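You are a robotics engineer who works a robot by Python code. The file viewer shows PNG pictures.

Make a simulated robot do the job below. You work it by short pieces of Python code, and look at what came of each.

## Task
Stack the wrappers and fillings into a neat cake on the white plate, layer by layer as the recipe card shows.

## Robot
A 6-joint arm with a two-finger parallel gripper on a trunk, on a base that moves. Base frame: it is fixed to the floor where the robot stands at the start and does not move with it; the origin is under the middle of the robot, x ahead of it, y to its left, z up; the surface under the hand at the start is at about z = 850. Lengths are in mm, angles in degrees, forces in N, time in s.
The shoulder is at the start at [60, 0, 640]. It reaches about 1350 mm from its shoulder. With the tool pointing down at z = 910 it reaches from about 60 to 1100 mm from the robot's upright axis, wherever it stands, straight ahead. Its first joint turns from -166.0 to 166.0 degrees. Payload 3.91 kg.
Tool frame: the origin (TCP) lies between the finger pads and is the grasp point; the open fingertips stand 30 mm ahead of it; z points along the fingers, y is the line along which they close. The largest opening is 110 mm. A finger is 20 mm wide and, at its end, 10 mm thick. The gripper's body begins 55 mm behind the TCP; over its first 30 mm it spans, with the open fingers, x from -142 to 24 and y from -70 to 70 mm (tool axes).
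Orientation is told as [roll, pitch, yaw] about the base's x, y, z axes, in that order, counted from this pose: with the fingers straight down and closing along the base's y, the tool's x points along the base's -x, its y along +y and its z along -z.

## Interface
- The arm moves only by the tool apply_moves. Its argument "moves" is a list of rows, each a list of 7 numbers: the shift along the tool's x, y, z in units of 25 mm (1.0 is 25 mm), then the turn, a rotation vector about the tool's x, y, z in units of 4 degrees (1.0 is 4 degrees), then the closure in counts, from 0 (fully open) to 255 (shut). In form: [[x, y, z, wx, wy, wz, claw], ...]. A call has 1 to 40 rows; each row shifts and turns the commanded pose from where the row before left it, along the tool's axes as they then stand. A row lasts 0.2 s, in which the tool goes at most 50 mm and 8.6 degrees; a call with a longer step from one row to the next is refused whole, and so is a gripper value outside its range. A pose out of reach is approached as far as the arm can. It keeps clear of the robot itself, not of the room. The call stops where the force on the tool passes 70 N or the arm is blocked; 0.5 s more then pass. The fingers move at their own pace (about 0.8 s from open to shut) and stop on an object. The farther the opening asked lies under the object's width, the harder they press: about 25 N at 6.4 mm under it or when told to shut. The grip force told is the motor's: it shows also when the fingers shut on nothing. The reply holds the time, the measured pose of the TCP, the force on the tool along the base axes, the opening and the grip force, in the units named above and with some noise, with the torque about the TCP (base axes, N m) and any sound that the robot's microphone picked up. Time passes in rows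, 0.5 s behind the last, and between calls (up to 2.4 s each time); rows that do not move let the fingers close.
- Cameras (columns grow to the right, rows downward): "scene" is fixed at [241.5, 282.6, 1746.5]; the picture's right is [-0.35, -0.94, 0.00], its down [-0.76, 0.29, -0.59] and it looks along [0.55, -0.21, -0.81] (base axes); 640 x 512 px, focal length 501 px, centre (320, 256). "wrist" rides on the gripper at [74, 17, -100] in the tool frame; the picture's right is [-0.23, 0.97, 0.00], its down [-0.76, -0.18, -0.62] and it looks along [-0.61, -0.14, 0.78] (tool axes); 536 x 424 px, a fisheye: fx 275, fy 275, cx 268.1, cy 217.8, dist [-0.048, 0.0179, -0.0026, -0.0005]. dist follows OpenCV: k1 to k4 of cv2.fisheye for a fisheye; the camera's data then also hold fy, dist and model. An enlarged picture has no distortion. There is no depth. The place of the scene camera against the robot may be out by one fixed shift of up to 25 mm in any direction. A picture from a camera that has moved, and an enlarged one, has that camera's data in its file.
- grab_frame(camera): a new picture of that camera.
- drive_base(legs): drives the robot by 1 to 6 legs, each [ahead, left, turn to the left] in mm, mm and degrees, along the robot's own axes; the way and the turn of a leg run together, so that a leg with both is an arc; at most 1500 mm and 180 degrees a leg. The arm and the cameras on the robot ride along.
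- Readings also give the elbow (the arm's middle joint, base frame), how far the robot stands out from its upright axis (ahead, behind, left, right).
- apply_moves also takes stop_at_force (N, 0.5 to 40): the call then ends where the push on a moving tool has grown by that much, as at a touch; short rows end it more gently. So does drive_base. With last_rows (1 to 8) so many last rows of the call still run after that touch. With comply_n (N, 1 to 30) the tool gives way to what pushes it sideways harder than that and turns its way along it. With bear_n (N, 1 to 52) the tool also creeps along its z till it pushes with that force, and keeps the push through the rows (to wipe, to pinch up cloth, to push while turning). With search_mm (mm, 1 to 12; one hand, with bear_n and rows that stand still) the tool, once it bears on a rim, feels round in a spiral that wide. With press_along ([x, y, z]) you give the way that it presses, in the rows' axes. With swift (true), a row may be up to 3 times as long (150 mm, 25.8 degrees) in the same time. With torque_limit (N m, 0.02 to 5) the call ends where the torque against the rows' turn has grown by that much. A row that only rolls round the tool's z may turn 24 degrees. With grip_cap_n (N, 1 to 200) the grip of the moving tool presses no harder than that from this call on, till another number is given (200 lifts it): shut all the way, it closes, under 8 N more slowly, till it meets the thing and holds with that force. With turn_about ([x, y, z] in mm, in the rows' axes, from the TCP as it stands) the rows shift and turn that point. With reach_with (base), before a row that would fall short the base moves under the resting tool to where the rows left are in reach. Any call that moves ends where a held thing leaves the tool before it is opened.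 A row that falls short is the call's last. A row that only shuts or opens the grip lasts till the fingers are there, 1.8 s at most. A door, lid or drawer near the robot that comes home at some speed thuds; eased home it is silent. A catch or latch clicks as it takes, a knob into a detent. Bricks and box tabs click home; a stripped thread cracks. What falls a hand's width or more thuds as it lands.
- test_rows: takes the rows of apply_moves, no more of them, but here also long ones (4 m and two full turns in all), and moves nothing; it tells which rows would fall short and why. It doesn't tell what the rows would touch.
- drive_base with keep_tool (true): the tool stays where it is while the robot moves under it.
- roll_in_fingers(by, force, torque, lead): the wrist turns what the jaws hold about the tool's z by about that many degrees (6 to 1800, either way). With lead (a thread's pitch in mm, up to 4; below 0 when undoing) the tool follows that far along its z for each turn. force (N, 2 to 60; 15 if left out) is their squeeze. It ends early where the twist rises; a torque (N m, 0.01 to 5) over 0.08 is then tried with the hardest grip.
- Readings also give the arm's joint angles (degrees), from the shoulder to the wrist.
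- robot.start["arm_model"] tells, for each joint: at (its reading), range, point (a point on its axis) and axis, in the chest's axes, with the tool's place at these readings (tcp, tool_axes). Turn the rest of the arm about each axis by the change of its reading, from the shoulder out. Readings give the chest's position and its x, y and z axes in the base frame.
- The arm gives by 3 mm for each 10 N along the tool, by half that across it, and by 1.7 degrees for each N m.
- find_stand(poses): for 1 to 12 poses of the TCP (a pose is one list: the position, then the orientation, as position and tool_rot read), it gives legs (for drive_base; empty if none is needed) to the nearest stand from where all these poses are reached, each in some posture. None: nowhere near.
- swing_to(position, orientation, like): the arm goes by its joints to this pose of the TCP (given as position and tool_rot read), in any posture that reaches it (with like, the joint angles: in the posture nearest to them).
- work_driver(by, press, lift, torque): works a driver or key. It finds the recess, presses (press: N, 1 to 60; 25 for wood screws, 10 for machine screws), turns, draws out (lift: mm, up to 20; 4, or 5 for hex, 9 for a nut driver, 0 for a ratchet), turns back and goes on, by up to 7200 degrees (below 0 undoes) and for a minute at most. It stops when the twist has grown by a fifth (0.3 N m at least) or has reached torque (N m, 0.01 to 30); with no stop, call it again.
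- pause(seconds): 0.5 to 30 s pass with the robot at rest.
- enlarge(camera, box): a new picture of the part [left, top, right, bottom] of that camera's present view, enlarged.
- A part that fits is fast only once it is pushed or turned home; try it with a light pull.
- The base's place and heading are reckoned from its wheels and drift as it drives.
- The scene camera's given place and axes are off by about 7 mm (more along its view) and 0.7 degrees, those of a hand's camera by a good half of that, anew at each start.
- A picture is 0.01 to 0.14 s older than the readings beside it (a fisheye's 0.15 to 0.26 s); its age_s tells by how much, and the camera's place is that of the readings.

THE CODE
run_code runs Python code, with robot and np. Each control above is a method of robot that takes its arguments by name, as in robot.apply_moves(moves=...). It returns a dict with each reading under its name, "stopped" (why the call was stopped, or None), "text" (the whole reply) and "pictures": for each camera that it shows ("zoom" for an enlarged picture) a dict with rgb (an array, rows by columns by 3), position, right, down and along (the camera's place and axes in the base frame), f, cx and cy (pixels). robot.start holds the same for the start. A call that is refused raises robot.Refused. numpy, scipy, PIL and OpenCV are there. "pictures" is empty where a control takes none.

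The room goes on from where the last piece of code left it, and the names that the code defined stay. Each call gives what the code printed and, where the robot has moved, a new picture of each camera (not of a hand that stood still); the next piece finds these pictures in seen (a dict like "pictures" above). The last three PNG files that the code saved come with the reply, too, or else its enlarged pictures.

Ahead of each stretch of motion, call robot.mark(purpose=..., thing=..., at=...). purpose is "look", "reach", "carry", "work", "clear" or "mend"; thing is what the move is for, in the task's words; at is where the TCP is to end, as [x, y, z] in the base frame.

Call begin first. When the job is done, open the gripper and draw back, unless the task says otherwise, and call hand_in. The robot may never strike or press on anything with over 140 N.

Request:
begin()

```text
The code runs in /workdir/runs/start0.
t: 0.0
position: [522.3, 414.2, 1101.1]
tool_rot: [-0.1, 0.1, -0.1]
force: [0.0, -0.7, 0.0]
wrist_torque: [-0.01, -0.05, 0.0]
width: 109.9
grasp_force: 0.1
joint angles: [-41.9, 2.6, 0.0, 84.1, 0.0, 93.2, 41.9]
elbow: [115.5, 49.4, 1227.3]
robot x, y, heading: [2.6, -0.7, -0.2]
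stands out: [666.0, 305.0, 484.0, 305.0]
chest position: [61.6, 0.6, 639.3]
chest axes: [[1.0, 0.0, -0.0027], [0.0, 1.0, -0.0015], [0.0027, 0.0015, 1.0]]
at 0 s; pictures: scene, wrist
```

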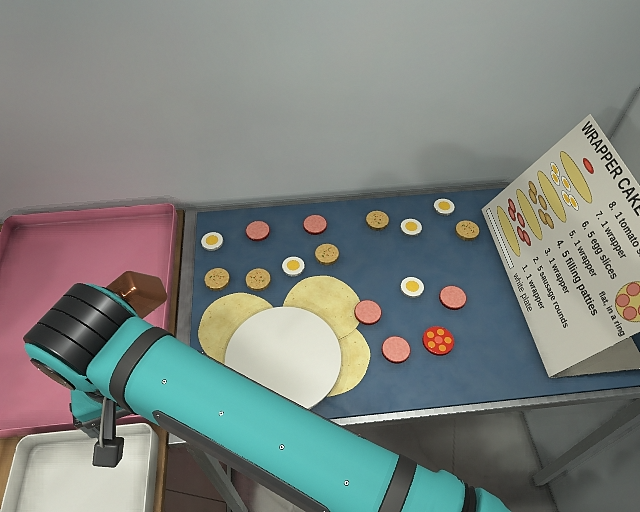

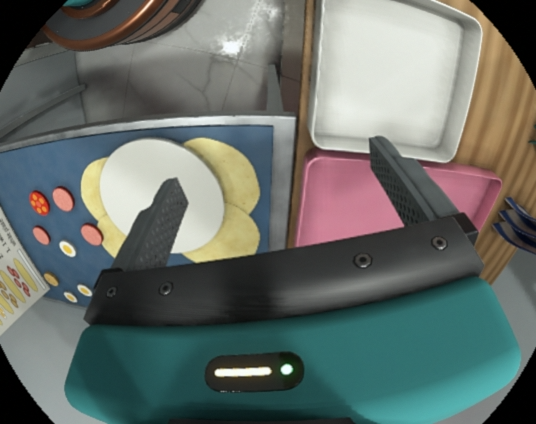

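```python
from PIL import Image
import cv2
print(robot.start.keys())
for k,v in robot.start['pictures'].items():
    print(k,{a:b for a,b in v.items() if a!='rgb'})
print(robot.start['arm_model'])
r=robot.enlarge(camera='scene',box=[470,110,640,390])
Image.fromarray(r['pictures']['zoom']['rgb']).save('a.png')
r=robot.enlarge(camera='scene',box=[180,250,400,426])
Image.fromarray(r['pictures']['zoom']['rgb']).save('b.png')
r=robot.enlarge(camera='scene',box=[180,170,500,426])
Image.fromarray(r['pictures']['zoom']['rgb']).save('c.png')
print({a:b for a,b in r['pictures']['zoom'].items() if a!='rgb'}, r['pictures']['zoom']['rgb'].shape)
```

```text
dict_keys(['stopped', 'text', 't', 'position', 'tool_rot', 'force', 'wrist_torque', 'width', 'grasp_force', 'joint angles', 'elbow', 'robot x, y, heading', 'stands out', 'chest position', 'chest axes', 'pictures', 'arm_model'])
scene {'position': array([ 241.5,  282.6, 1746.5]), 'right': array([-0.3521, -0.936 ,  0.    ]), 'down': array([-0.758 ,  0.2851, -0.5867]), 'along': array([ 0.5491, -0.2066, -0.8098]), 'f': 500.8, 'cx': 320.0, 'cy': 256.0, 'age_s': 0.086}
wrist {'position': array([ 448.2,  431.6, 1198.8]), 'right': array([ 0.2265,  0.9741, -0.0015]), 'down': array([ 0.7628, -0.1764,  0.6221]), 'along': array([ 0.6057, -0.142 , -0.783 ]), 'f': 275.0, 'cx': 268.1, 'cy': 217.8, 'fy': 275.0, 'dist': array([-0.048 ,  0.0179, -0.0026, -0.0005]), 'model': 'fisheye', 'age_s': 0.242}
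{'at': [-41.9, 2.59, 0.0, 84.07, -0.04, 93.24, 41.89], 'range': [[-164.0, 164.0], [-84.0, 118.0], [0.0, 0.0], [2.0, 147.0], [-164.0, 164.0], [-115.0, 115.0], [-172.0, 172.0]], 'point': [[-1.3, -0.7, -149.3], [-1.7, -1.0, 0.7], [3.8, 4.1, 178.4], [51.1, 46.9, 591.0], [179.0, 161.7, 647.9], [455.5, 409.8, 670.6], [455.8, 409.9, 600.6]], 'axis': [[0.0027, 0.0015, -1.0], [-0.6678, 0.7443, -0.0006], [0.0, 0.0, 0.0], [-0.6678, 0.7443, -0.0006], [0.7429, 0.6666, 0.0612], [-0.6678, 0.7443, -0.0014], [0.0044, 0.0021, -1.0]], 'slides': [False, False, False, False, False, False, False], 'tcp': [456.4, 410.2, 465.6], 'tool_axes': [[-1.0, 0.0, -0.0044], [0.0, 1.0, 0.0021], [0.0044, 0.0021, -1.0]]}
{'position': array([ 241.5,  282.6, 1746.5]), 'right': array([-0.3521, -0.936 ,  0.    ]), 'down': array([-0.758 ,  0.2851, -0.5867]), 'along': array([ 0.5491, -0.2066, -0.8098]), 'f': 1001.7, 'cx': 280.0, 'cy': 172.0, 'age_s': 0.086} (512, 640, 3)
at 0 s; pictures: a.png, b.png, c.png
```

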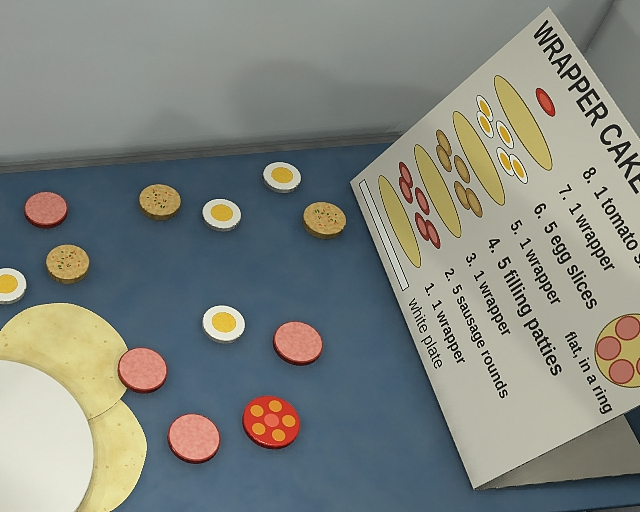

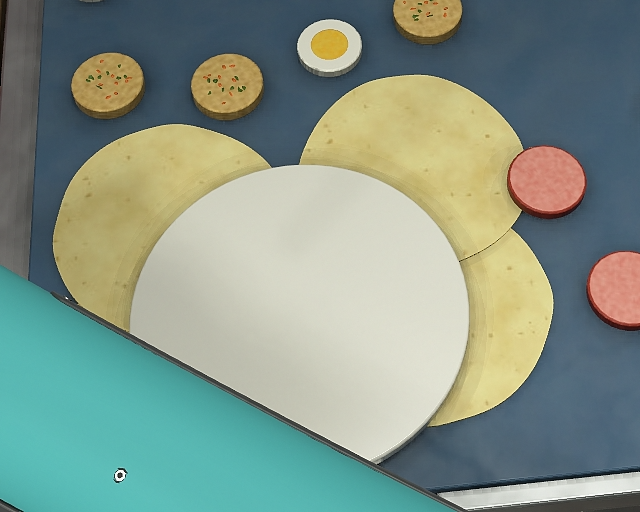

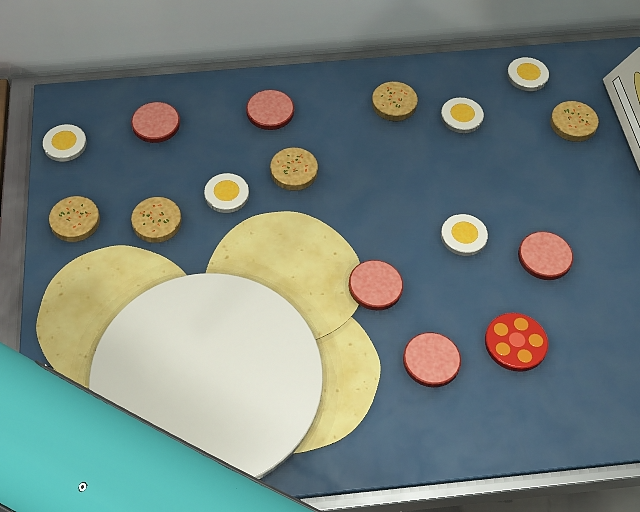

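```python
r=robot.enlarge(camera='wrist',box=[60,110,290,292])
Image.fromarray(r['pictures']['zoom']['rgb']).save('a.png')
print({a:b for a,b in r['pictures']['zoom'].items() if a!='rgb'}, r['pictures']['zoom']['rgb'].shape)
r=robot.enlarge(camera='scene',box=[280,320,390,426])
Image.fromarray(r['pictures']['zoom']['rgb']).save('b.png')
r=robot.enlarge(camera='scene',box=[540,190,640,380])
Image.fromarray(r['pictures']['zoom']['rgb']).save('c.png')
```

```text
{'position': array([ 448.2,  431.6, 1198.8]), 'right': array([ 0.2265,  0.9741, -0.0015]), 'down': array([ 0.7628, -0.1764,  0.6221]), 'along': array([ 0.6057, -0.142 , -0.783 ]), 'f': 465.6, 'cx': 496.3, 'cy': 312.0, 'age_s': 0.242} (536, 536, 3)
at 0 s; pictures: a.png, b.png, c.png
```

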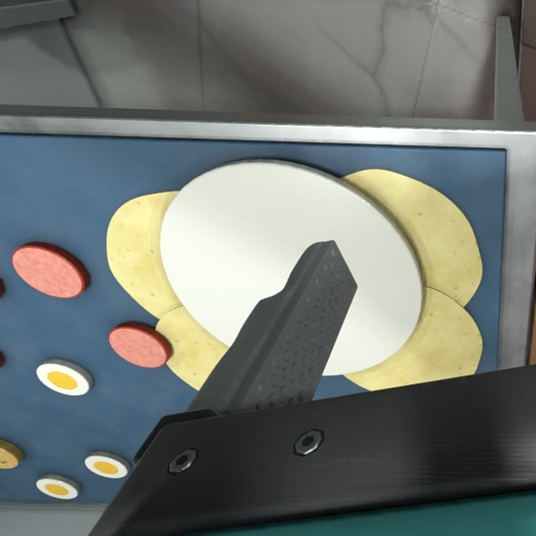

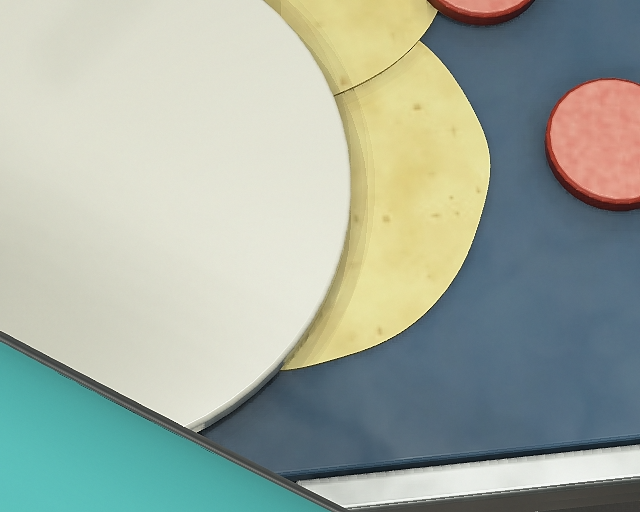

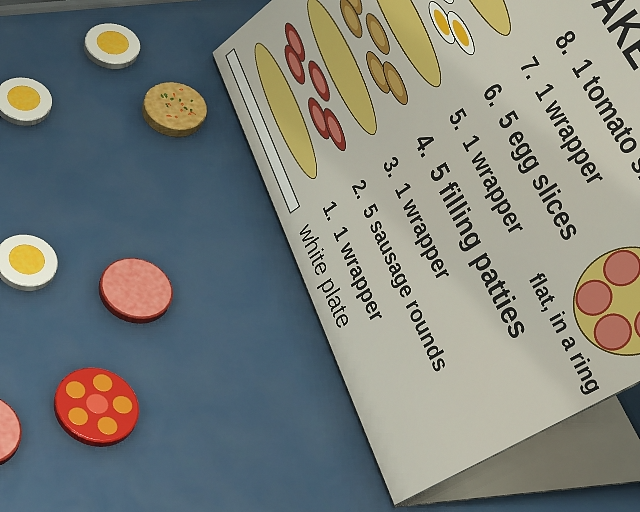

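```python
def ray(cam,u,v):
    if cam.get('model')=='fisheye':
        K=np.array([[cam['f'],0,cam['cx']],[0,cam['fy'],cam['cy']],[0,0,1.]])
        xd=(u-cam['cx'])/cam['f']; yd=(v-cam['cy'])/cam['fy']
        td=np.hypot(xd,yd); th=td; k=cam['dist']
        for _ in range(20):
            th=td/(1+k[0]*th**2+k[1]*th**4+k[2]*th**6+k[3]*th**8)
        s=np.sin(th)/max(td,1e-9)
        d=xd*s*cam['right']+yd*s*cam['down']+np.cos(th)*cam['along']
    else:
        d=(u-cam['cx'])/cam['f']*cam['right']+(v-cam['cy'])/cam['f']*cam['down']+cam['along']
    return np.array(cam['position'],float), d/np.linalg.norm(d)
def onz(cam,u,v,z):
    p,d=ray(cam,u,v); return p+d*(z-p[2])/d[2]
def proj(cam,P):
    q=np.array(P,float)-cam['position']
    x,y,z=q@cam['right'],q@cam['down'],q@cam['along']
    if cam.get('model')=='fisheye':
        r=np.hypot(x,y); th=np.arctan2(r,z); k=cam['dist']
        td=th*(1+k[0]*th**2+k[1]*th**4+k[2]*th**6+k[3]*th**8)
        return np.array([cam['cx']+cam['f']*td*x/r, cam['cy']+cam['fy']*td*y/r])
    return np.array([cam['cx']+cam['f']*x/z, cam['cy']+cam['f']*y/z])
def tri(rays):
    A=np.zeros((3,3));b=np.zeros(3)
    for p,d in rays:
        M=np.eye(3)-np.outer(d,d);A+=M;b+=M@p
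    X=np.linalg.solve(A,b)
    return X,[np.linalg.norm(np.cross(X-p,d)) for p,d in rays]
def zoom(camera,box,name=None):
    z=robot.enlarge(camera=camera,box=[int(b) for b in box])['pictures']['zoom']
    if name: Image.fromarray(z['rgb']).save(name)
    return z
S0=robot.start['pictures']['scene'];W0=robot.start['pictures']['wrist']
zw1=zoom('wrist',[0,160,130,320],'a.png')
zw2=zoom('wrist',[150,100,320,280],'b.png')
zs=zoom('scene',[180,170,500,426])
for z in (zw1,zw2): print({a:b for a,b in z.items() if a!='rgb'}, z['rgb'].shape)
zw3=zoom('wrist',[70,125,170,225],'c.png')
print({a:b for a,b in zw3.items() if a!='rgb'}, zw3['rgb'].shape)
```

```text
{'position': array([ 448.2,  431.6, 1198.8]), 'right': array([ 0.2265,  0.9741, -0.0015]), 'down': array([ 0.7628, -0.1764,  0.6221]), 'along': array([ 0.6057, -0.142 , -0.783 ]), 'f': 445.1, 'cx': 784.2, 'cy': 197.0, 'age_s': 0.242} (536, 536, 3)
{'position': array([ 448.2,  431.6, 1198.8]), 'right': array([ 0.2265,  0.9741, -0.0015]), 'down': array([ 0.7628, -0.1764,  0.6221]), 'along': array([ 0.6057, -0.142 , -0.783 ]), 'f': 715.5, 'cx': 373.5, 'cy': 357.6, 'age_s': 0.242} (536, 536, 3)
{'position': array([ 448.2,  431.6, 1198.8]), 'right': array([ 0.2265,  0.9741, -0.0015]), 'down': array([ 0.7628, -0.1764,  0.6221]), 'along': array([ 0.6057, -0.142 , -0.783 ]), 'f': 912.7, 'cx': 878.3, 'cy': 458.4, 'age_s': 0.242} (536, 536, 3)
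at 0 s; pictures: a.png, b.png, c.png
```

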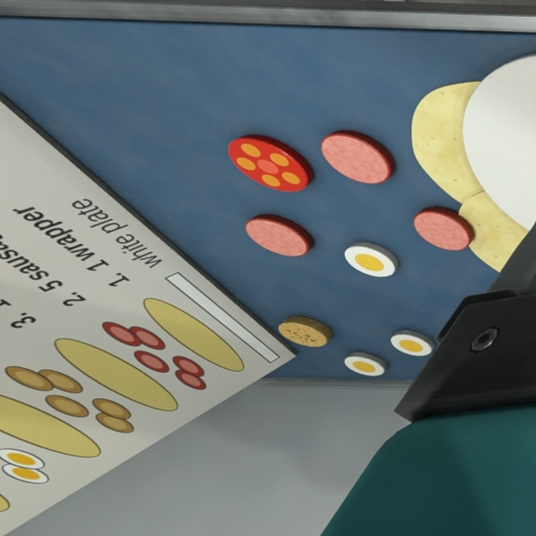

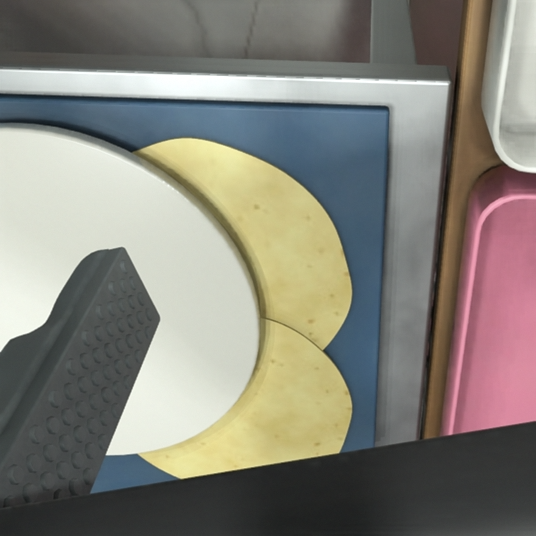

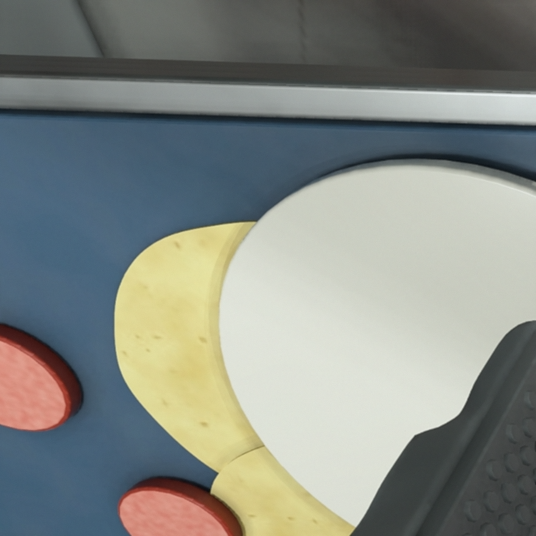

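```python
pairs={'tom':((267,166),(517,340)),'sA':((357,158),(432,358)),'sB':((277,236),(546,254)),'e':((369,262),(464,233)),'sC':((442,230),(376,284)),'p':((303,332),(575,118)),'e2':((365,365),(528,72)),'e3':((412,344),(462,113))}
for k,(a,b) in pairs.items():
    X,e=tri([ray(zw1,*a),ray(zs,*b)]);print(k,X.round(1),np.round(e,1))
def topview(cam,z,x0,x1,y0,y1,s=2):
    xs=np.arange(x1,x0,-1/s);ys=np.arange(y1,y0,-1/s)
    X,Y=np.meshgrid(xs,ys,indexing='ij')
    q=np.stack([X,Y,np.full_like(X,z)],-1)-cam['position']
    x,y,zz=q@cam['right'],q@cam['down'],q@cam['along']
    if cam.get('model')=='fisheye':
        r=np.hypot(x,y); th=np.arctan2(r,zz); k=cam['dist']
        td=th*(1+k[0]*th**2+k[1]*th**4+k[2]*th**6+k[3]*th**8)
        u=cam['cx']+cam['f']*td*x/r; v=cam['cy']+cam['fy']*td*y/r
    else:
        u=cam['cx']+cam['f']*x/zz; v=cam['cy']+cam['f']*y/zz
    im=cv2.remap(np.ascontiguousarray(cam['rgb']),u.astype(np.float32),v.astype(np.float32),cv2.INTER_CUBIC)
    return im
def grid(im,x0,x1,y0,y1,s=2,step=50):
    im=im.copy()
    for x in range(int(np.ceil(x0/step))*step,int(x1)+1,step):
        r=int((x1-x)*s);cv2.line(im,(0,r),(12,r),(255,255,255),1);cv2.putText(im,str(x),(14,r+4),0,0.4,(255,255,255),1)
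        for y in range(int(np.ceil(y0/step))*step,int(y1)+1,step):
            c=int((y1-y)*s);cv2.drawMarker(im,(c,r),(0,0,0),cv2.MARKER_CROSS,5,1)
    for y in range(int(np.ceil(y0/step))*step,int(y1)+1,step):
        c=int((y1-y)*s);cv2.putText(im,str(y),(c-10,12),0,0.4,(255,255,255),1)
    return im
B=(480,1000,-350,350)
Image.fromarray(grid(topview(zs,850,*B,1.5),*B,1.5)).save('a.png')
Image.fromarray(grid(topview(W0,850,*B,1.5),*B,1.5)).save('b.png')
```

```text
tom [569.6 -88.2 859.9] [2.3 2.3]
sA [582.3  -3.3 857.2] [2.6 2.6]
sB [ 645.8 -164.3  858.1] [3. 3.]
e [698.  -95.6 861.1] [2.2 2.2]
sC [675.3  14.7 860.1] [2. 2.]
p [ 791.2 -284.   860.2] [3.6 3.6]
e2 [ 873.8 -268.8  859.3] [2.3 2.3]
e3 [ 845.6 -168.2  858.7] [2.3 2.3]
at 0 s; pictures: a.png, b.png
```

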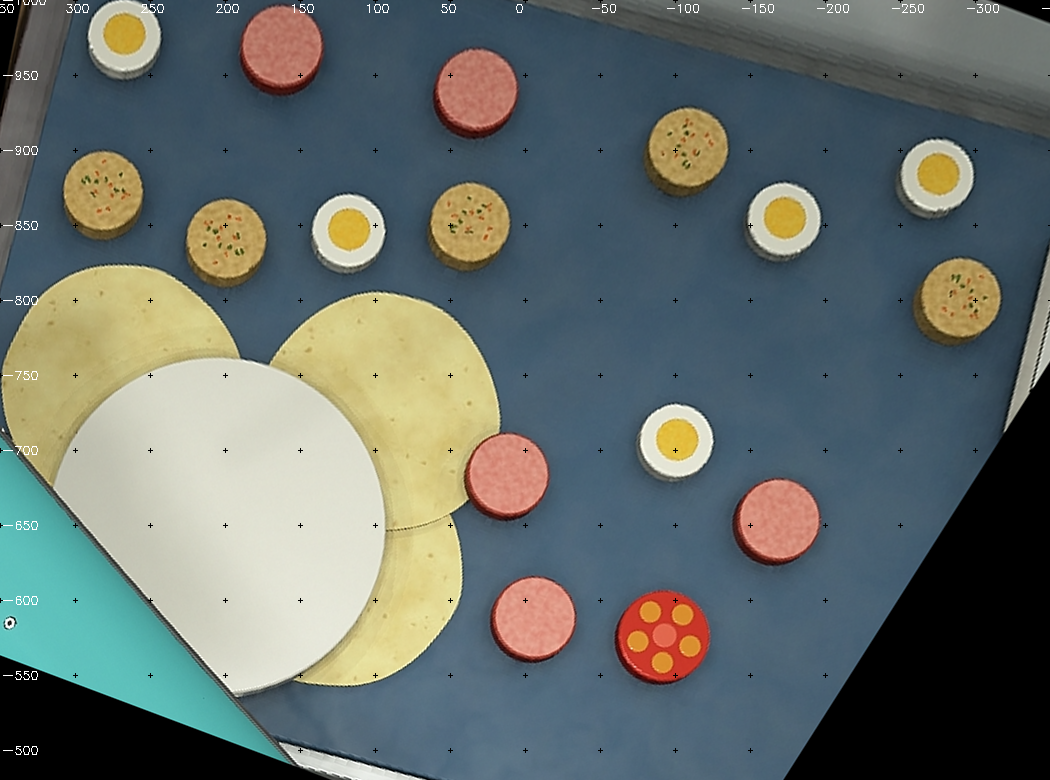

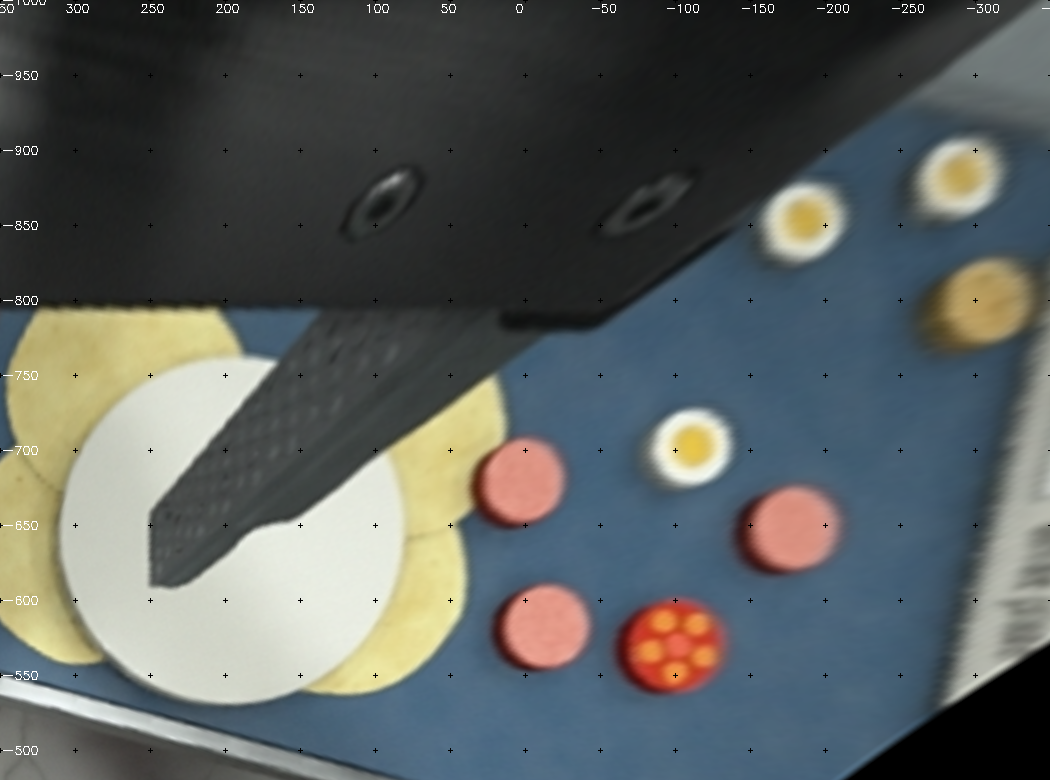

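```python
z1=zoom('scene',[290,360,370,424],'a.png')
z2=zoom('wrist',[110,120,200,190],'b.png')
z3=zoom('scene',[240,270,340,350],'c.png')
```

```text
at 0 s; pictures: a.png, b.png, c.png
```

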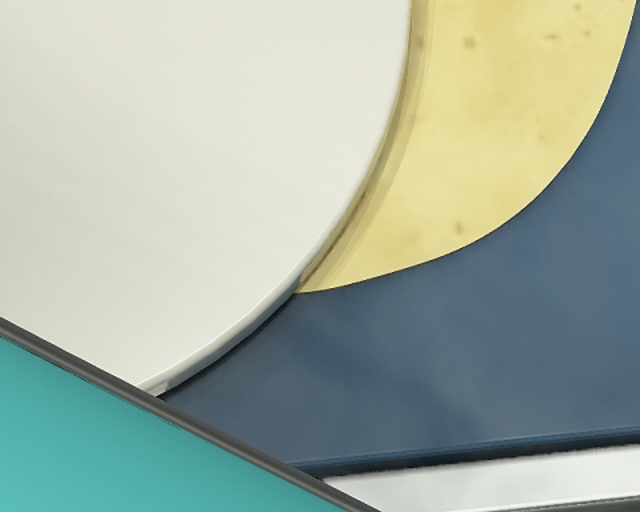

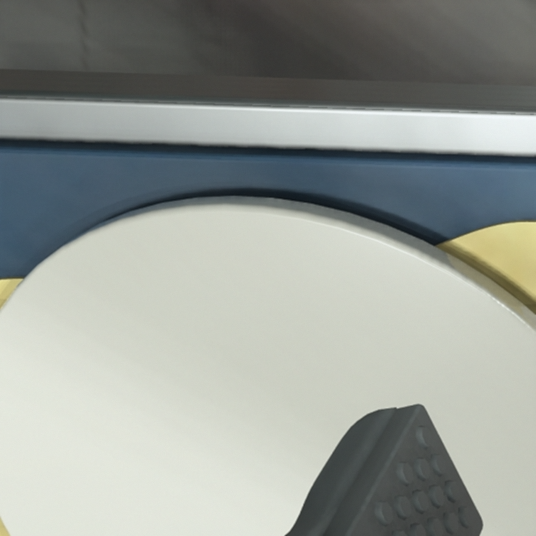

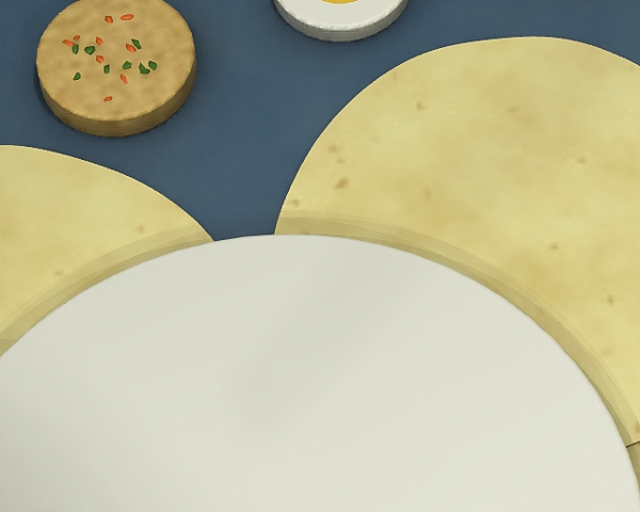

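```python
def mosaic(z,B,s=2,camera='scene',boxes=None):
    out=None
    for b in boxes:
        c=zoom(camera,b)
        im=topview(c,z,*B,s)
        m=topview({**c,'rgb':np.full_like(c['rgb'],255)},z,*B,s)[...,0]>250
        m=cv2.erode(m.astype(np.uint8),np.ones((5,5),np.uint8))>0
        if out is None: out=np.zeros_like(im)
        out[m]=im[m]
    return out
B=(500,860,-20,400)
im=mosaic(853,B,2.5,boxes=[[180,250,400,426]])
Image.fromarray(grid(im,*B,2.5)).save('a.png')
def fitc(P):
    P=np.array(P);A=np.c_[2*P,np.ones(len(P))];s=np.linalg.lstsq(A,(P**2).sum(1),rcond=None)[0]
    r=np.sqrt(s[2]+s[0]**2+s[1]**2);return s[:2],r,np.std(np.linalg.norm(P-s[:2],axis=1))
B2=(300,1250,-600,700)
Image.fromarray(grid(topview(S0,850,*B2,0.8),*B2,0.8,100)).save('b.png')
zz=zoom('wrist',[170,110,290,230]);
B3=(500,860,-20,440)
Image.fromarray(grid(topview(W0,853,*B3,2.2),*B3,2.2)).save('c.png')
```

```text
at 0 s; pictures: a.png, b.png, c.png
```

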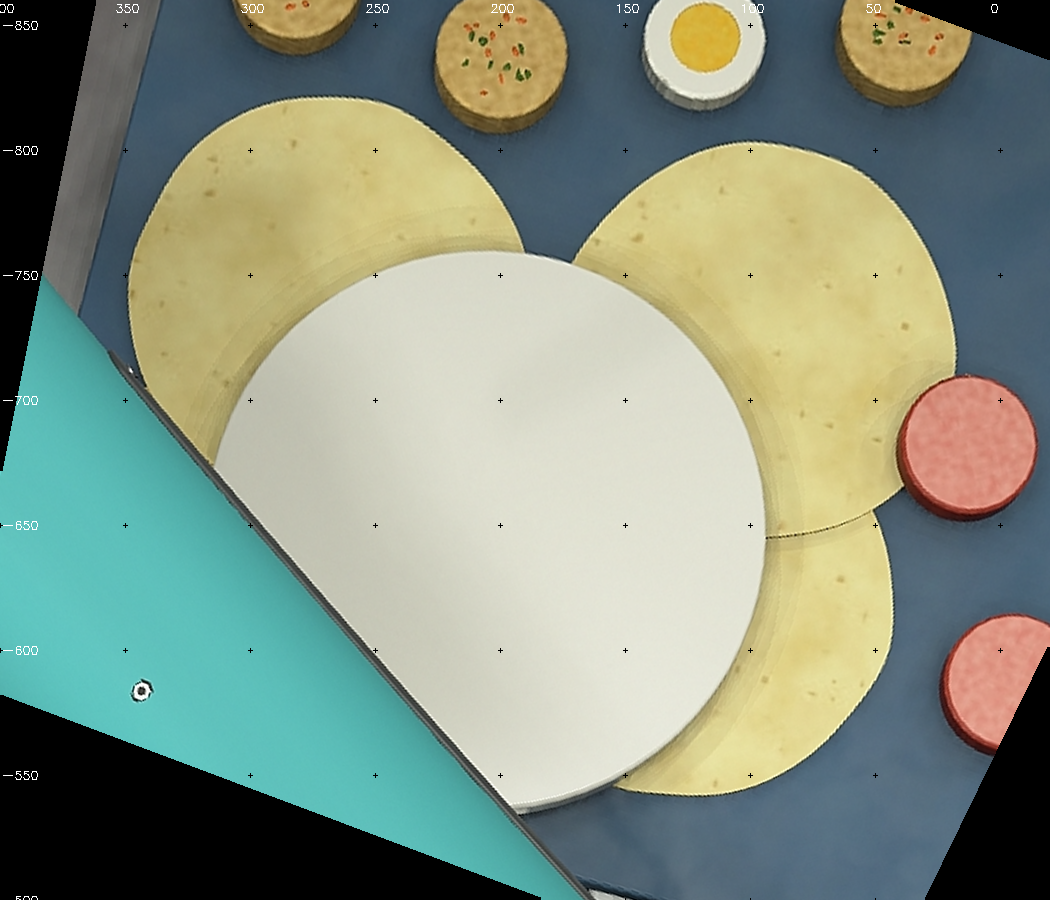

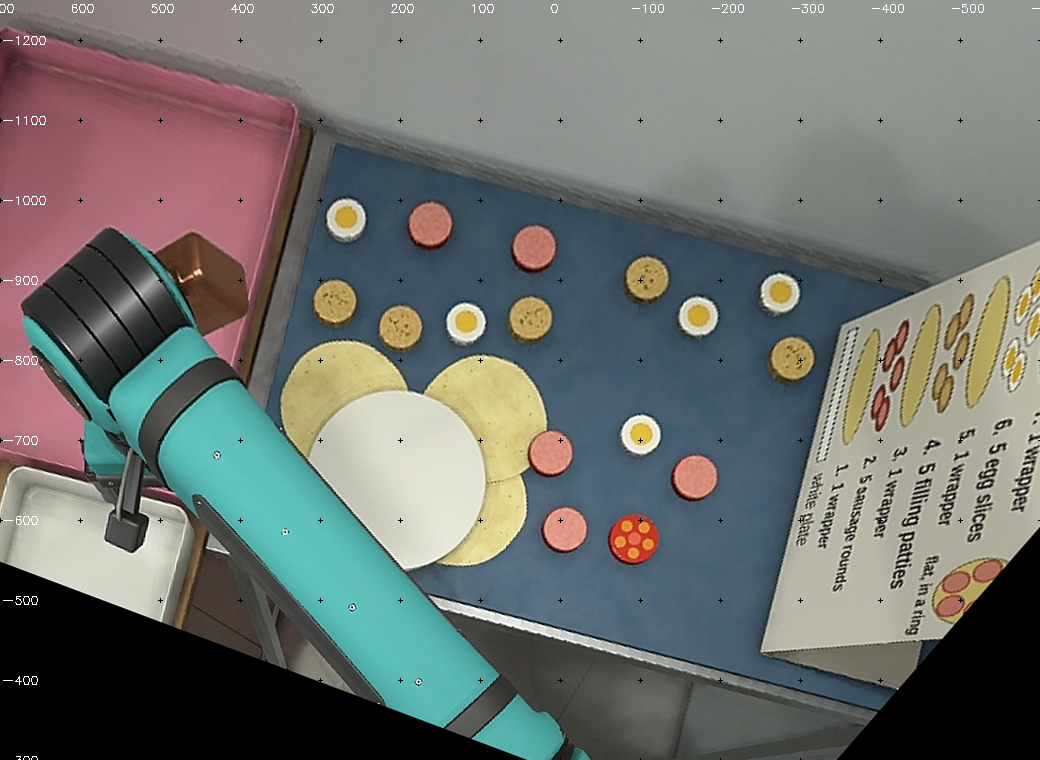

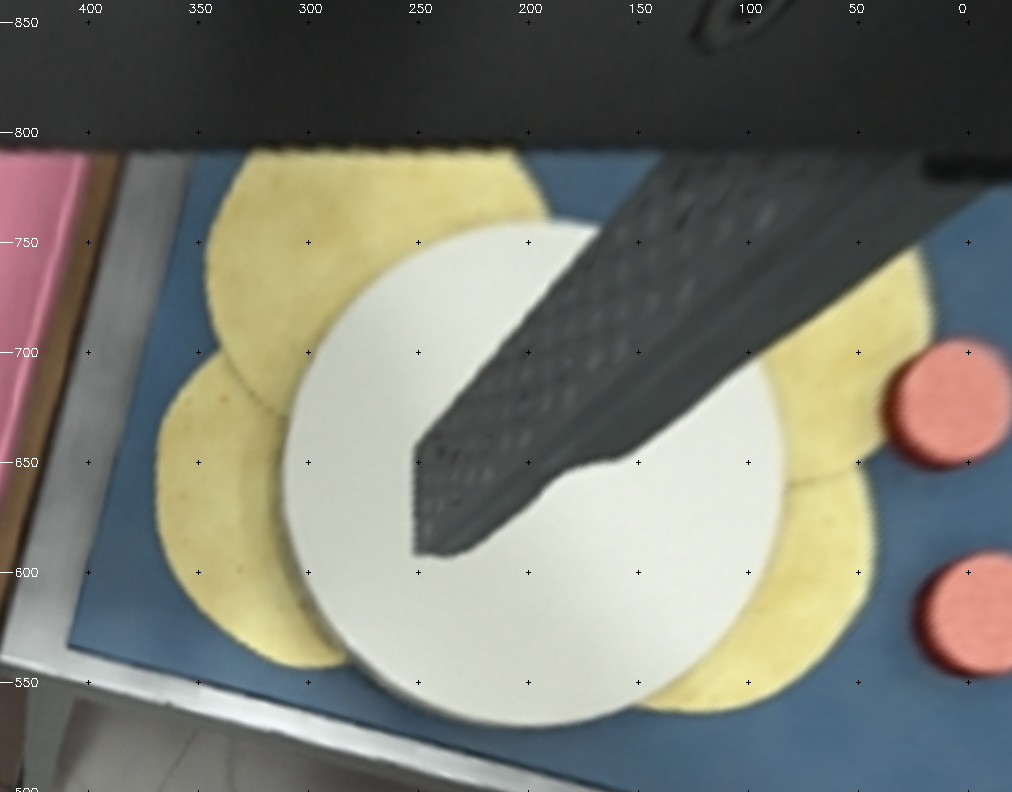

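```python
from scipy.spatial.transform import Rotation as Rot, Slerp
from scipy.interpolate import PchipInterpolator
R0=np.diag([-1.,1,-1])
def Rof(rpy): return Rot.from_euler('xyz',rpy,degrees=True).as_matrix()@R0
def rpyof(R): return Rot.from_matrix(R@R0).as_euler('xyz',degrees=True)
def cnt(w): return float(np.clip(255*(1-w/110.),0,255))
st={'p':np.array(robot.start['position'],float),'rpy':np.array(robot.start['tool_rot'],float),'w':110.,'last':robot.start}
def rows_from(poses):
    p=st['p'].copy();R=Rof(st['rpy']);rows=[]
    for q in poses:
        Rn=Rof(q[3:6]);d=R.T@(np.array(q[:3])-p);w=Rot.from_matrix(R.T@Rn).as_rotvec(degrees=True)
        rows.append([*(d/25),*(w/4),cnt(q[6])]);p=np.array(q[:3],float);R=Rn
    return [[float(x) for x in r] for r in rows]
def plan(wps,v=200,wv=38,ease=2.0):
    # wps: list of [x,y,z,roll,pitch,yaw,width]; one flowing path through them
    Q=np.array([[*st['p'],*st['rpy'],st['w']]]+[list(w) for w in wps],float)
    vs=np.broadcast_to(v,(len(wps),))
    seg=np.maximum(np.maximum(np.linalg.norm(np.diff(Q[:,:3],axis=0),axis=1)/vs,np.linalg.norm(np.diff(Q[:,3:6],axis=0),axis=1)/wv),0.02)
    T=np.r_[0,np.cumsum(seg)]
    if len(Q)>2: f=PchipInterpolator(T,Q)
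    else: f=lambda t:np.array([np.interp(t,T,Q[:,i]) for i in range(7)]).T
    tt=np.linspace(0,T[-1],600);D=f(tt)
    vv=vs[np.clip(np.searchsorted(T,tt[1:])-1,0,len(vs)-1)]
    dt=np.maximum(np.maximum(np.linalg.norm(np.diff(D[:,:3],axis=0),axis=1)/vv,np.linalg.norm(np.diff(D[:,3:6],axis=0),axis=1)/wv),1e-6)
    S=np.r_[0,np.cumsum(dt)]
    n=max(1,int(np.ceil(S[-1]/0.2+ease*0.75)))
    k=np.arange(n)+0.5;pr=np.minimum(1,np.minimum(k,n-k)/ease+0.1) if ease else np.ones(n)
    while S[-1]*pr.max()/pr.sum()>0.2:
        n+=1;k=np.arange(n)+0.5;pr=np.minimum(1,np.minimum(k,n-k)/ease+0.1) if ease else np.ones(n)
    s=np.cumsum(pr)/pr.sum()*S[-1]
    return f(np.interp(s,S,tt))
def rep(r):
    print('t',r['t'],'pos',r['position'],'rot',r['tool_rot'],'F',r['force'],'w',r['width'],'gf',r['grasp_force'],'stop',r['stopped'])
    tx=r['text']
    for l in tx.split('\n'):
        if not any(l.startswith(k) for k in ('t:','position','tool_rot','force:','wrist_torque','width','grasp_force','joint angles','elbow','robot x','stands out','chest')) and l.strip(): print('   >',l)
def run(poses,sync=False,**kw):
    poses=np.array(poses,float)
    for i in range(0,len(poses),40):
        P=poses[i:i+40]
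        r=robot.apply_moves(moves=rows_from(P),**kw)
        st['last']=r
        if r['stopped'] or sync:
            st['p']=np.array(r['position'],float);st['rpy']=np.array(P[-1][3:6]) if not r['stopped'] else unwrap(r['tool_rot'],P[-1][3:6])
        else:
            st['p']=P[-1][:3].copy();st['rpy']=P[-1][3:6].copy()
        st['w']=P[-1][6]
        rep(r)
        if r['stopped']: break
    return r
def unwrap(a,ref):
    a=np.array(a,float);return a+360*np.round((np.array(ref)-a)/360)
def go(wps,v=200,wv=38,ease=2.0,**kw): return run(plan(wps,v,wv,ease),**kw)
def here(dx=0,dy=0,dz=0,w=None): return [*(st['p']+[dx,dy,dz]),*st['rpy'],st['w'] if w is None else w]
u1=np.array([np.cos(np.radians(35)),np.sin(np.radians(35))])
pp=np.array([741,267])+u1*40
P=plan([[*pp,935,0,0,-55,48]])
print(len(P),robot.test_rows(moves=rows_from(P))['text'])
robot.mark(purpose='reach',thing='first wrapper',at=[*map(float,pp),935.])
r=run(P)
```

```text
10 every row is in reach
t 3.2 pos [772.1, 287.1, 934.7] rot [0.0, -0.1, -54.8] F [0.5, 0.4, 0.8] w 48.1 gf 0.0 stop None
   > joints allow a turn about the tool's z of: [90.0, -250.0]
at 3 s; pictures: scene, wrist
```

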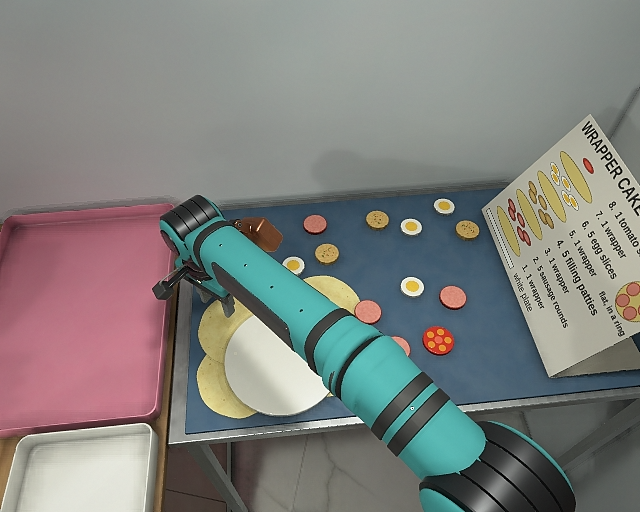

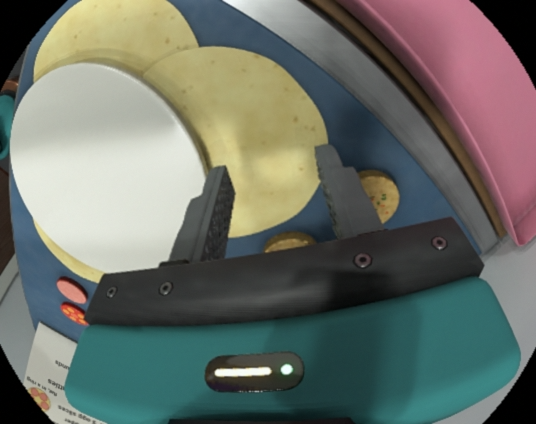

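```python
W1=seen['wrist'];S1=seen['scene']
print({a:b for a,b in W1.items() if a!='rgb'})
B=(520,900,60,420)
Image.fromarray(grid(topview(W1,853,*B,2.4),*B,2.4)).save('a.png')
z1=zoom('wrist',[120,40,250,200],'b.png')
z2=zoom('wrist',[190,120,380,270],'c.png')
print({a:b for a,b in z2.items() if a!='rgb'})
```

```text
{'position': array([ 743.7,  358.8, 1034.6]), 'right': array([ 9.263e-01,  3.767e-01, -1.000e-04]), 'down': array([ 0.2943, -0.7237,  0.6242]), 'along': array([ 0.2351, -0.5783, -0.7812]), 'f': 275.0, 'cx': 268.1, 'cy': 217.8, 'fy': 275.0, 'dist': array([-0.048 ,  0.0179, -0.0026, -0.0005]), 'model': 'fisheye', 'age_s': 0.25}
{'position': array([ 743.7,  358.8, 1034.6]), 'right': array([ 9.263e-01,  3.767e-01, -1.000e-04]), 'down': array([ 0.2943, -0.7237,  0.6242]), 'along': array([ 0.2351, -0.5783, -0.7812]), 'f': 698.3, 'cx': 215.2, 'cy': 336.0, 'age_s': 0.25}
at 3 s; pictures: a.png, b.png, c.png
```

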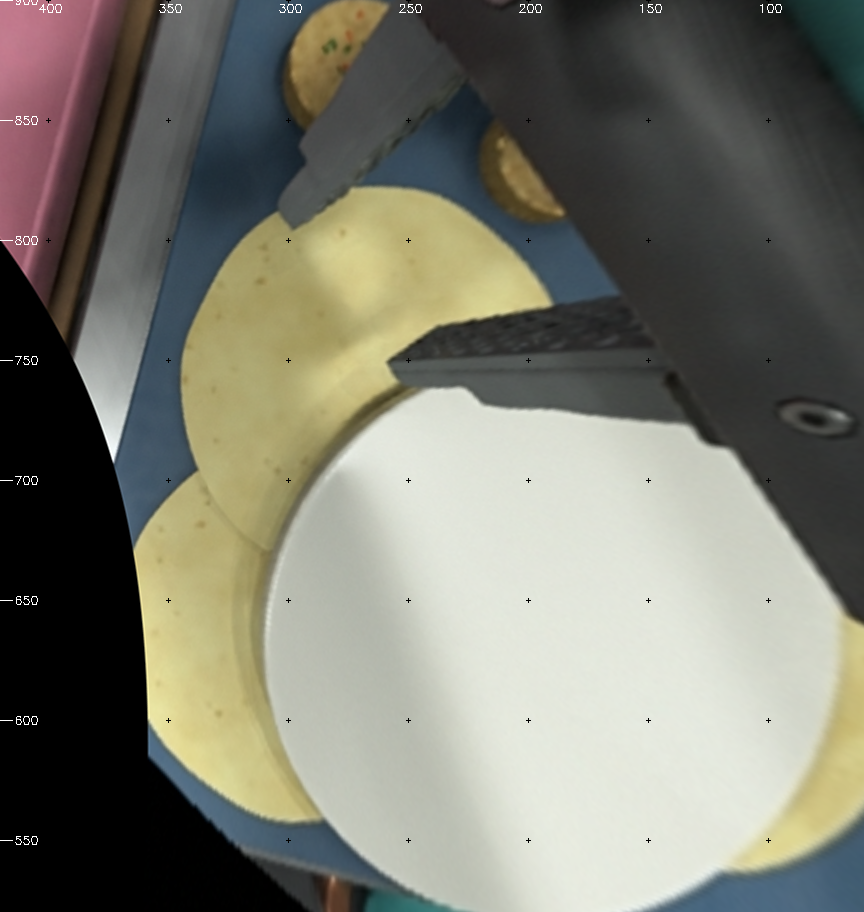

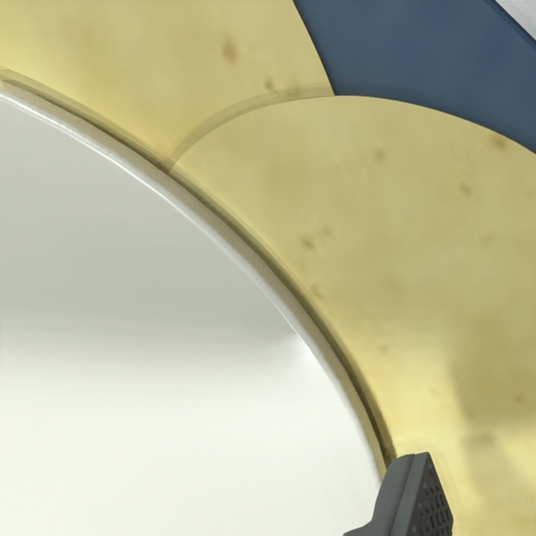

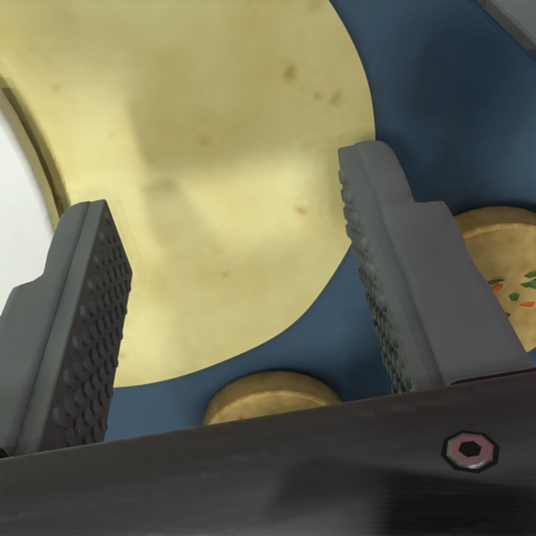

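```python
r=st['last'];p=np.array(r['position']);R=Rof(r['tool_rot'])
for x in (10,-10):
    for y in (-24,24):
        print(x,y,proj(z2,p+R@[x,y,30]).round(1))
def edge_pts(cam,c,r,z,angs,span=12,chan=None):
    # radial search for the strongest colour step around a circle at height z
    img=cv2.GaussianBlur(cam['rgb'].astype(np.float32),(0,0),0.8);H,Wd=img.shape[:2];out=[]
    from scipy.ndimage import map_coordinates
    rr=np.arange(r-span,r+span,0.2)
    for a in angs:
        e=np.array([np.cos(np.radians(a)),np.sin(np.radians(a))])
        uv=np.array([proj(cam,[*(np.array(c)+e*q),z]) for q in rr])
        if uv.min()<2 or uv[:,0].max()>Wd-3 or uv[:,1].max()>H-3: continue
        col=np.stack([map_coordinates(img[...,k],[uv[:,1],uv[:,0]],order=1) for k in range(3)],1)
        if chan is None: g=np.linalg.norm(col[4:]-col[:-4],axis=1)
        else: s=col@np.array(chan,float);g=s[:-4]-s[4:]
        i=np.argmax(g);out.append([*(np.array(c)+e*rr[i+2]),g[i]])
    return np.array(out)
def rfit(P,tol=1.0,r0=None,rt=6,n=300):
    P=np.array(P)[:,:2];rng=np.random.default_rng(0);best=None
    for _ in range(n):
        try: c,r,_e=fitc(P[rng.choice(len(P),3,replace=False)])
        except Exception: continue
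        if r0 and abs(r-r0)>rt: continue
        m=np.abs(np.linalg.norm(P-c,axis=1)-r)<tol
        if best is None or m.sum()>best.sum(): best=m
    c,r,e=fitc(P[best]);return c.round(1),round(r,1),round(e,2),int(best.sum()),len(P)
zs1=zoom('scene',[180,290,350,426])
for zz_ in (860,863,866,869):
    print(zz_,[rfit(edge_pts(c,(644,202),111,zz_,range(0,360,3),14,chan=[0,0,1]),r0=110) for c in (W0,W1,zs,zs1)])
```

```text
10 -24 [ 90.2 221.1]
10 24 [317.  173.3]
-10 -24 [119.5 296.8]
-10 24 [329.6 256.2]
860 [(array([640. , 202.9]), np.float64(111.2), np.float64(0.49), 81, 120), (array([637.8, 196.8]), np.float64(115.0), np.float64(0.54), 70, 120), (array([645.1, 206.6]), np.float64(110.8), np.float64(0.3), 88, 120), (array([644.8, 206.1]), np.float64(111.1), np.float64(0.32), 64, 112)]
863 [(array([638.6, 204.5]), np.float64(110.3), np.float64(0.56), 81, 120), (array([639.9, 199.7]), np.float64(113.1), np.float64(0.5), 69, 120), (array([643.8, 206.8]), np.float64(110.4), np.float64(0.25), 87, 120), (array([643., 207.]), np.float64(110.3), np.float64(0.24), 64, 112)]
866 [(array([636.8, 206.6]), np.float64(109.5), np.float64(0.48), 84, 120), (array([641.6, 202.5]), np.float64(111.1), np.float64(0.46), 70, 120), (array([642.4, 207. ]), np.float64(110.0), np.float64(0.23), 86, 120), (array([641.9, 206.8]), np.float64(110.3), np.float64(0.27), 65, 112)]
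869 [(array([635. , 208.5]), np.float64(108.6), np.float64(0.46), 78, 120), (array([642.1, 205.4]), np.float64(108.5), np.float64(0.44), 65, 114), (array([641.1, 207.2]), np.float64(109.6), np.float64(0.26), 88, 120), (array([640.7, 206.9]), np.float64(110.0), np.float64(0.32), 66, 112)]
at 3 s; pictures: 022_zoom.png
```

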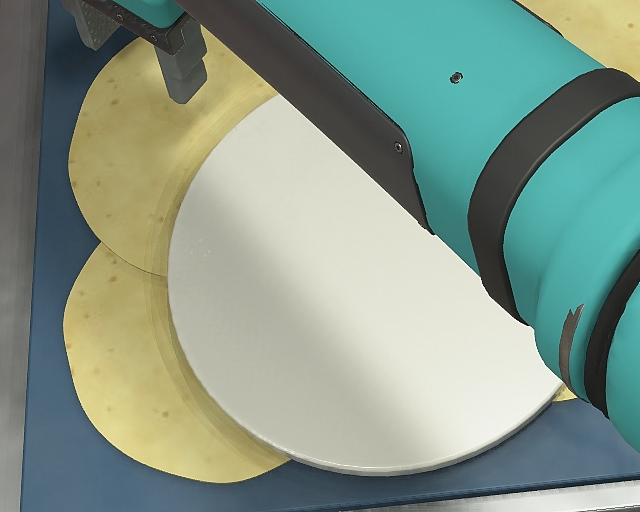

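```python
robot.mark(purpose='reach',thing='first wrapper',at=[774.,288.,883.])
r=go([here(dx=1,dy=0.5,dz=-43)],v=120)
r=run([here(dz=-2*i) for i in range(1,10)],stop_at_force=3)
```

```text
t 4.4 pos [773.2, 290.0, 892.8] rot [0.0, -0.1, -54.8] F [0.5, -0.9, -0.3] w 48.1 gf 0.1 stop None
   > joints allow a turn about the tool's z of: [90.0, -250.0]
t 5.5 pos [775.4, 289.3, 892.1] rot [0.0, -0.1, -54.8] F [-0.6, -0.8, -0.1] w 48.1 gf 0.0 stop stopped in row 3: the force on the tool changed by as much as was asked; the commanded pose now lies on the row's line, as far along as the tool got
   > joints allow a turn about the tool's z of: [90.0, -250.0]
   > stopped in row 3: the force on the tool changed by as much as was asked; the commanded pose now lies on the row's line, as far along as the tool got
at 5 s; pictures: scene, wrist
```

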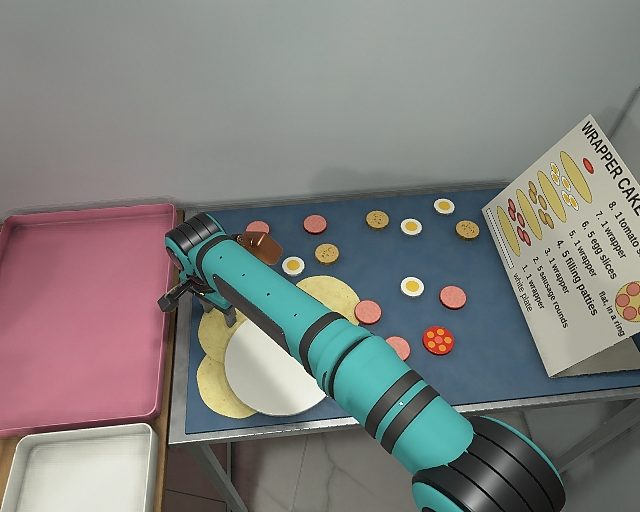

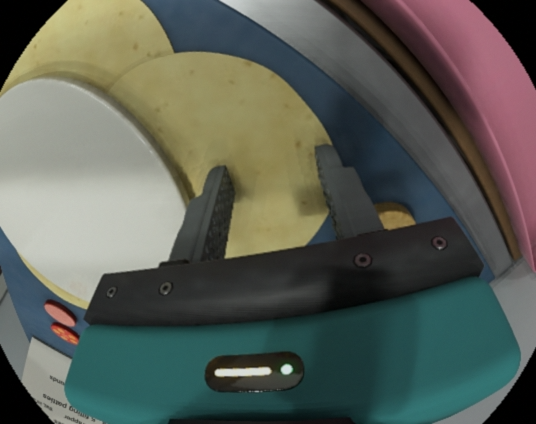

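```python
W2=seen['wrist']
st['rpy']=np.array([0,0,-55.])
r=run([here(dz=-1.5*i) for i in range(1,11)],stop_at_force=5)
z2=zoom('wrist',[170,100,380,270],'c.png')
```

```text
t 6.7 pos [775.2, 288.8, 891.9] rot [0.0, 0.0, -54.8] F [-1.0, 0.3, 1.9] w 48.1 gf 0.1 stop stopped in row 4: the force on the tool changed by as much as was asked; the commanded pose now lies on the row's line, as far along as the tool got
   > joints allow a turn about the tool's z of: [90.0, -250.0]
   > stopped in row 4: the force on the tool changed by as much as was asked; the commanded pose now lies on the row's line, as far along as the tool got
at 7 s; pictures: scene, wrist, c.png
```

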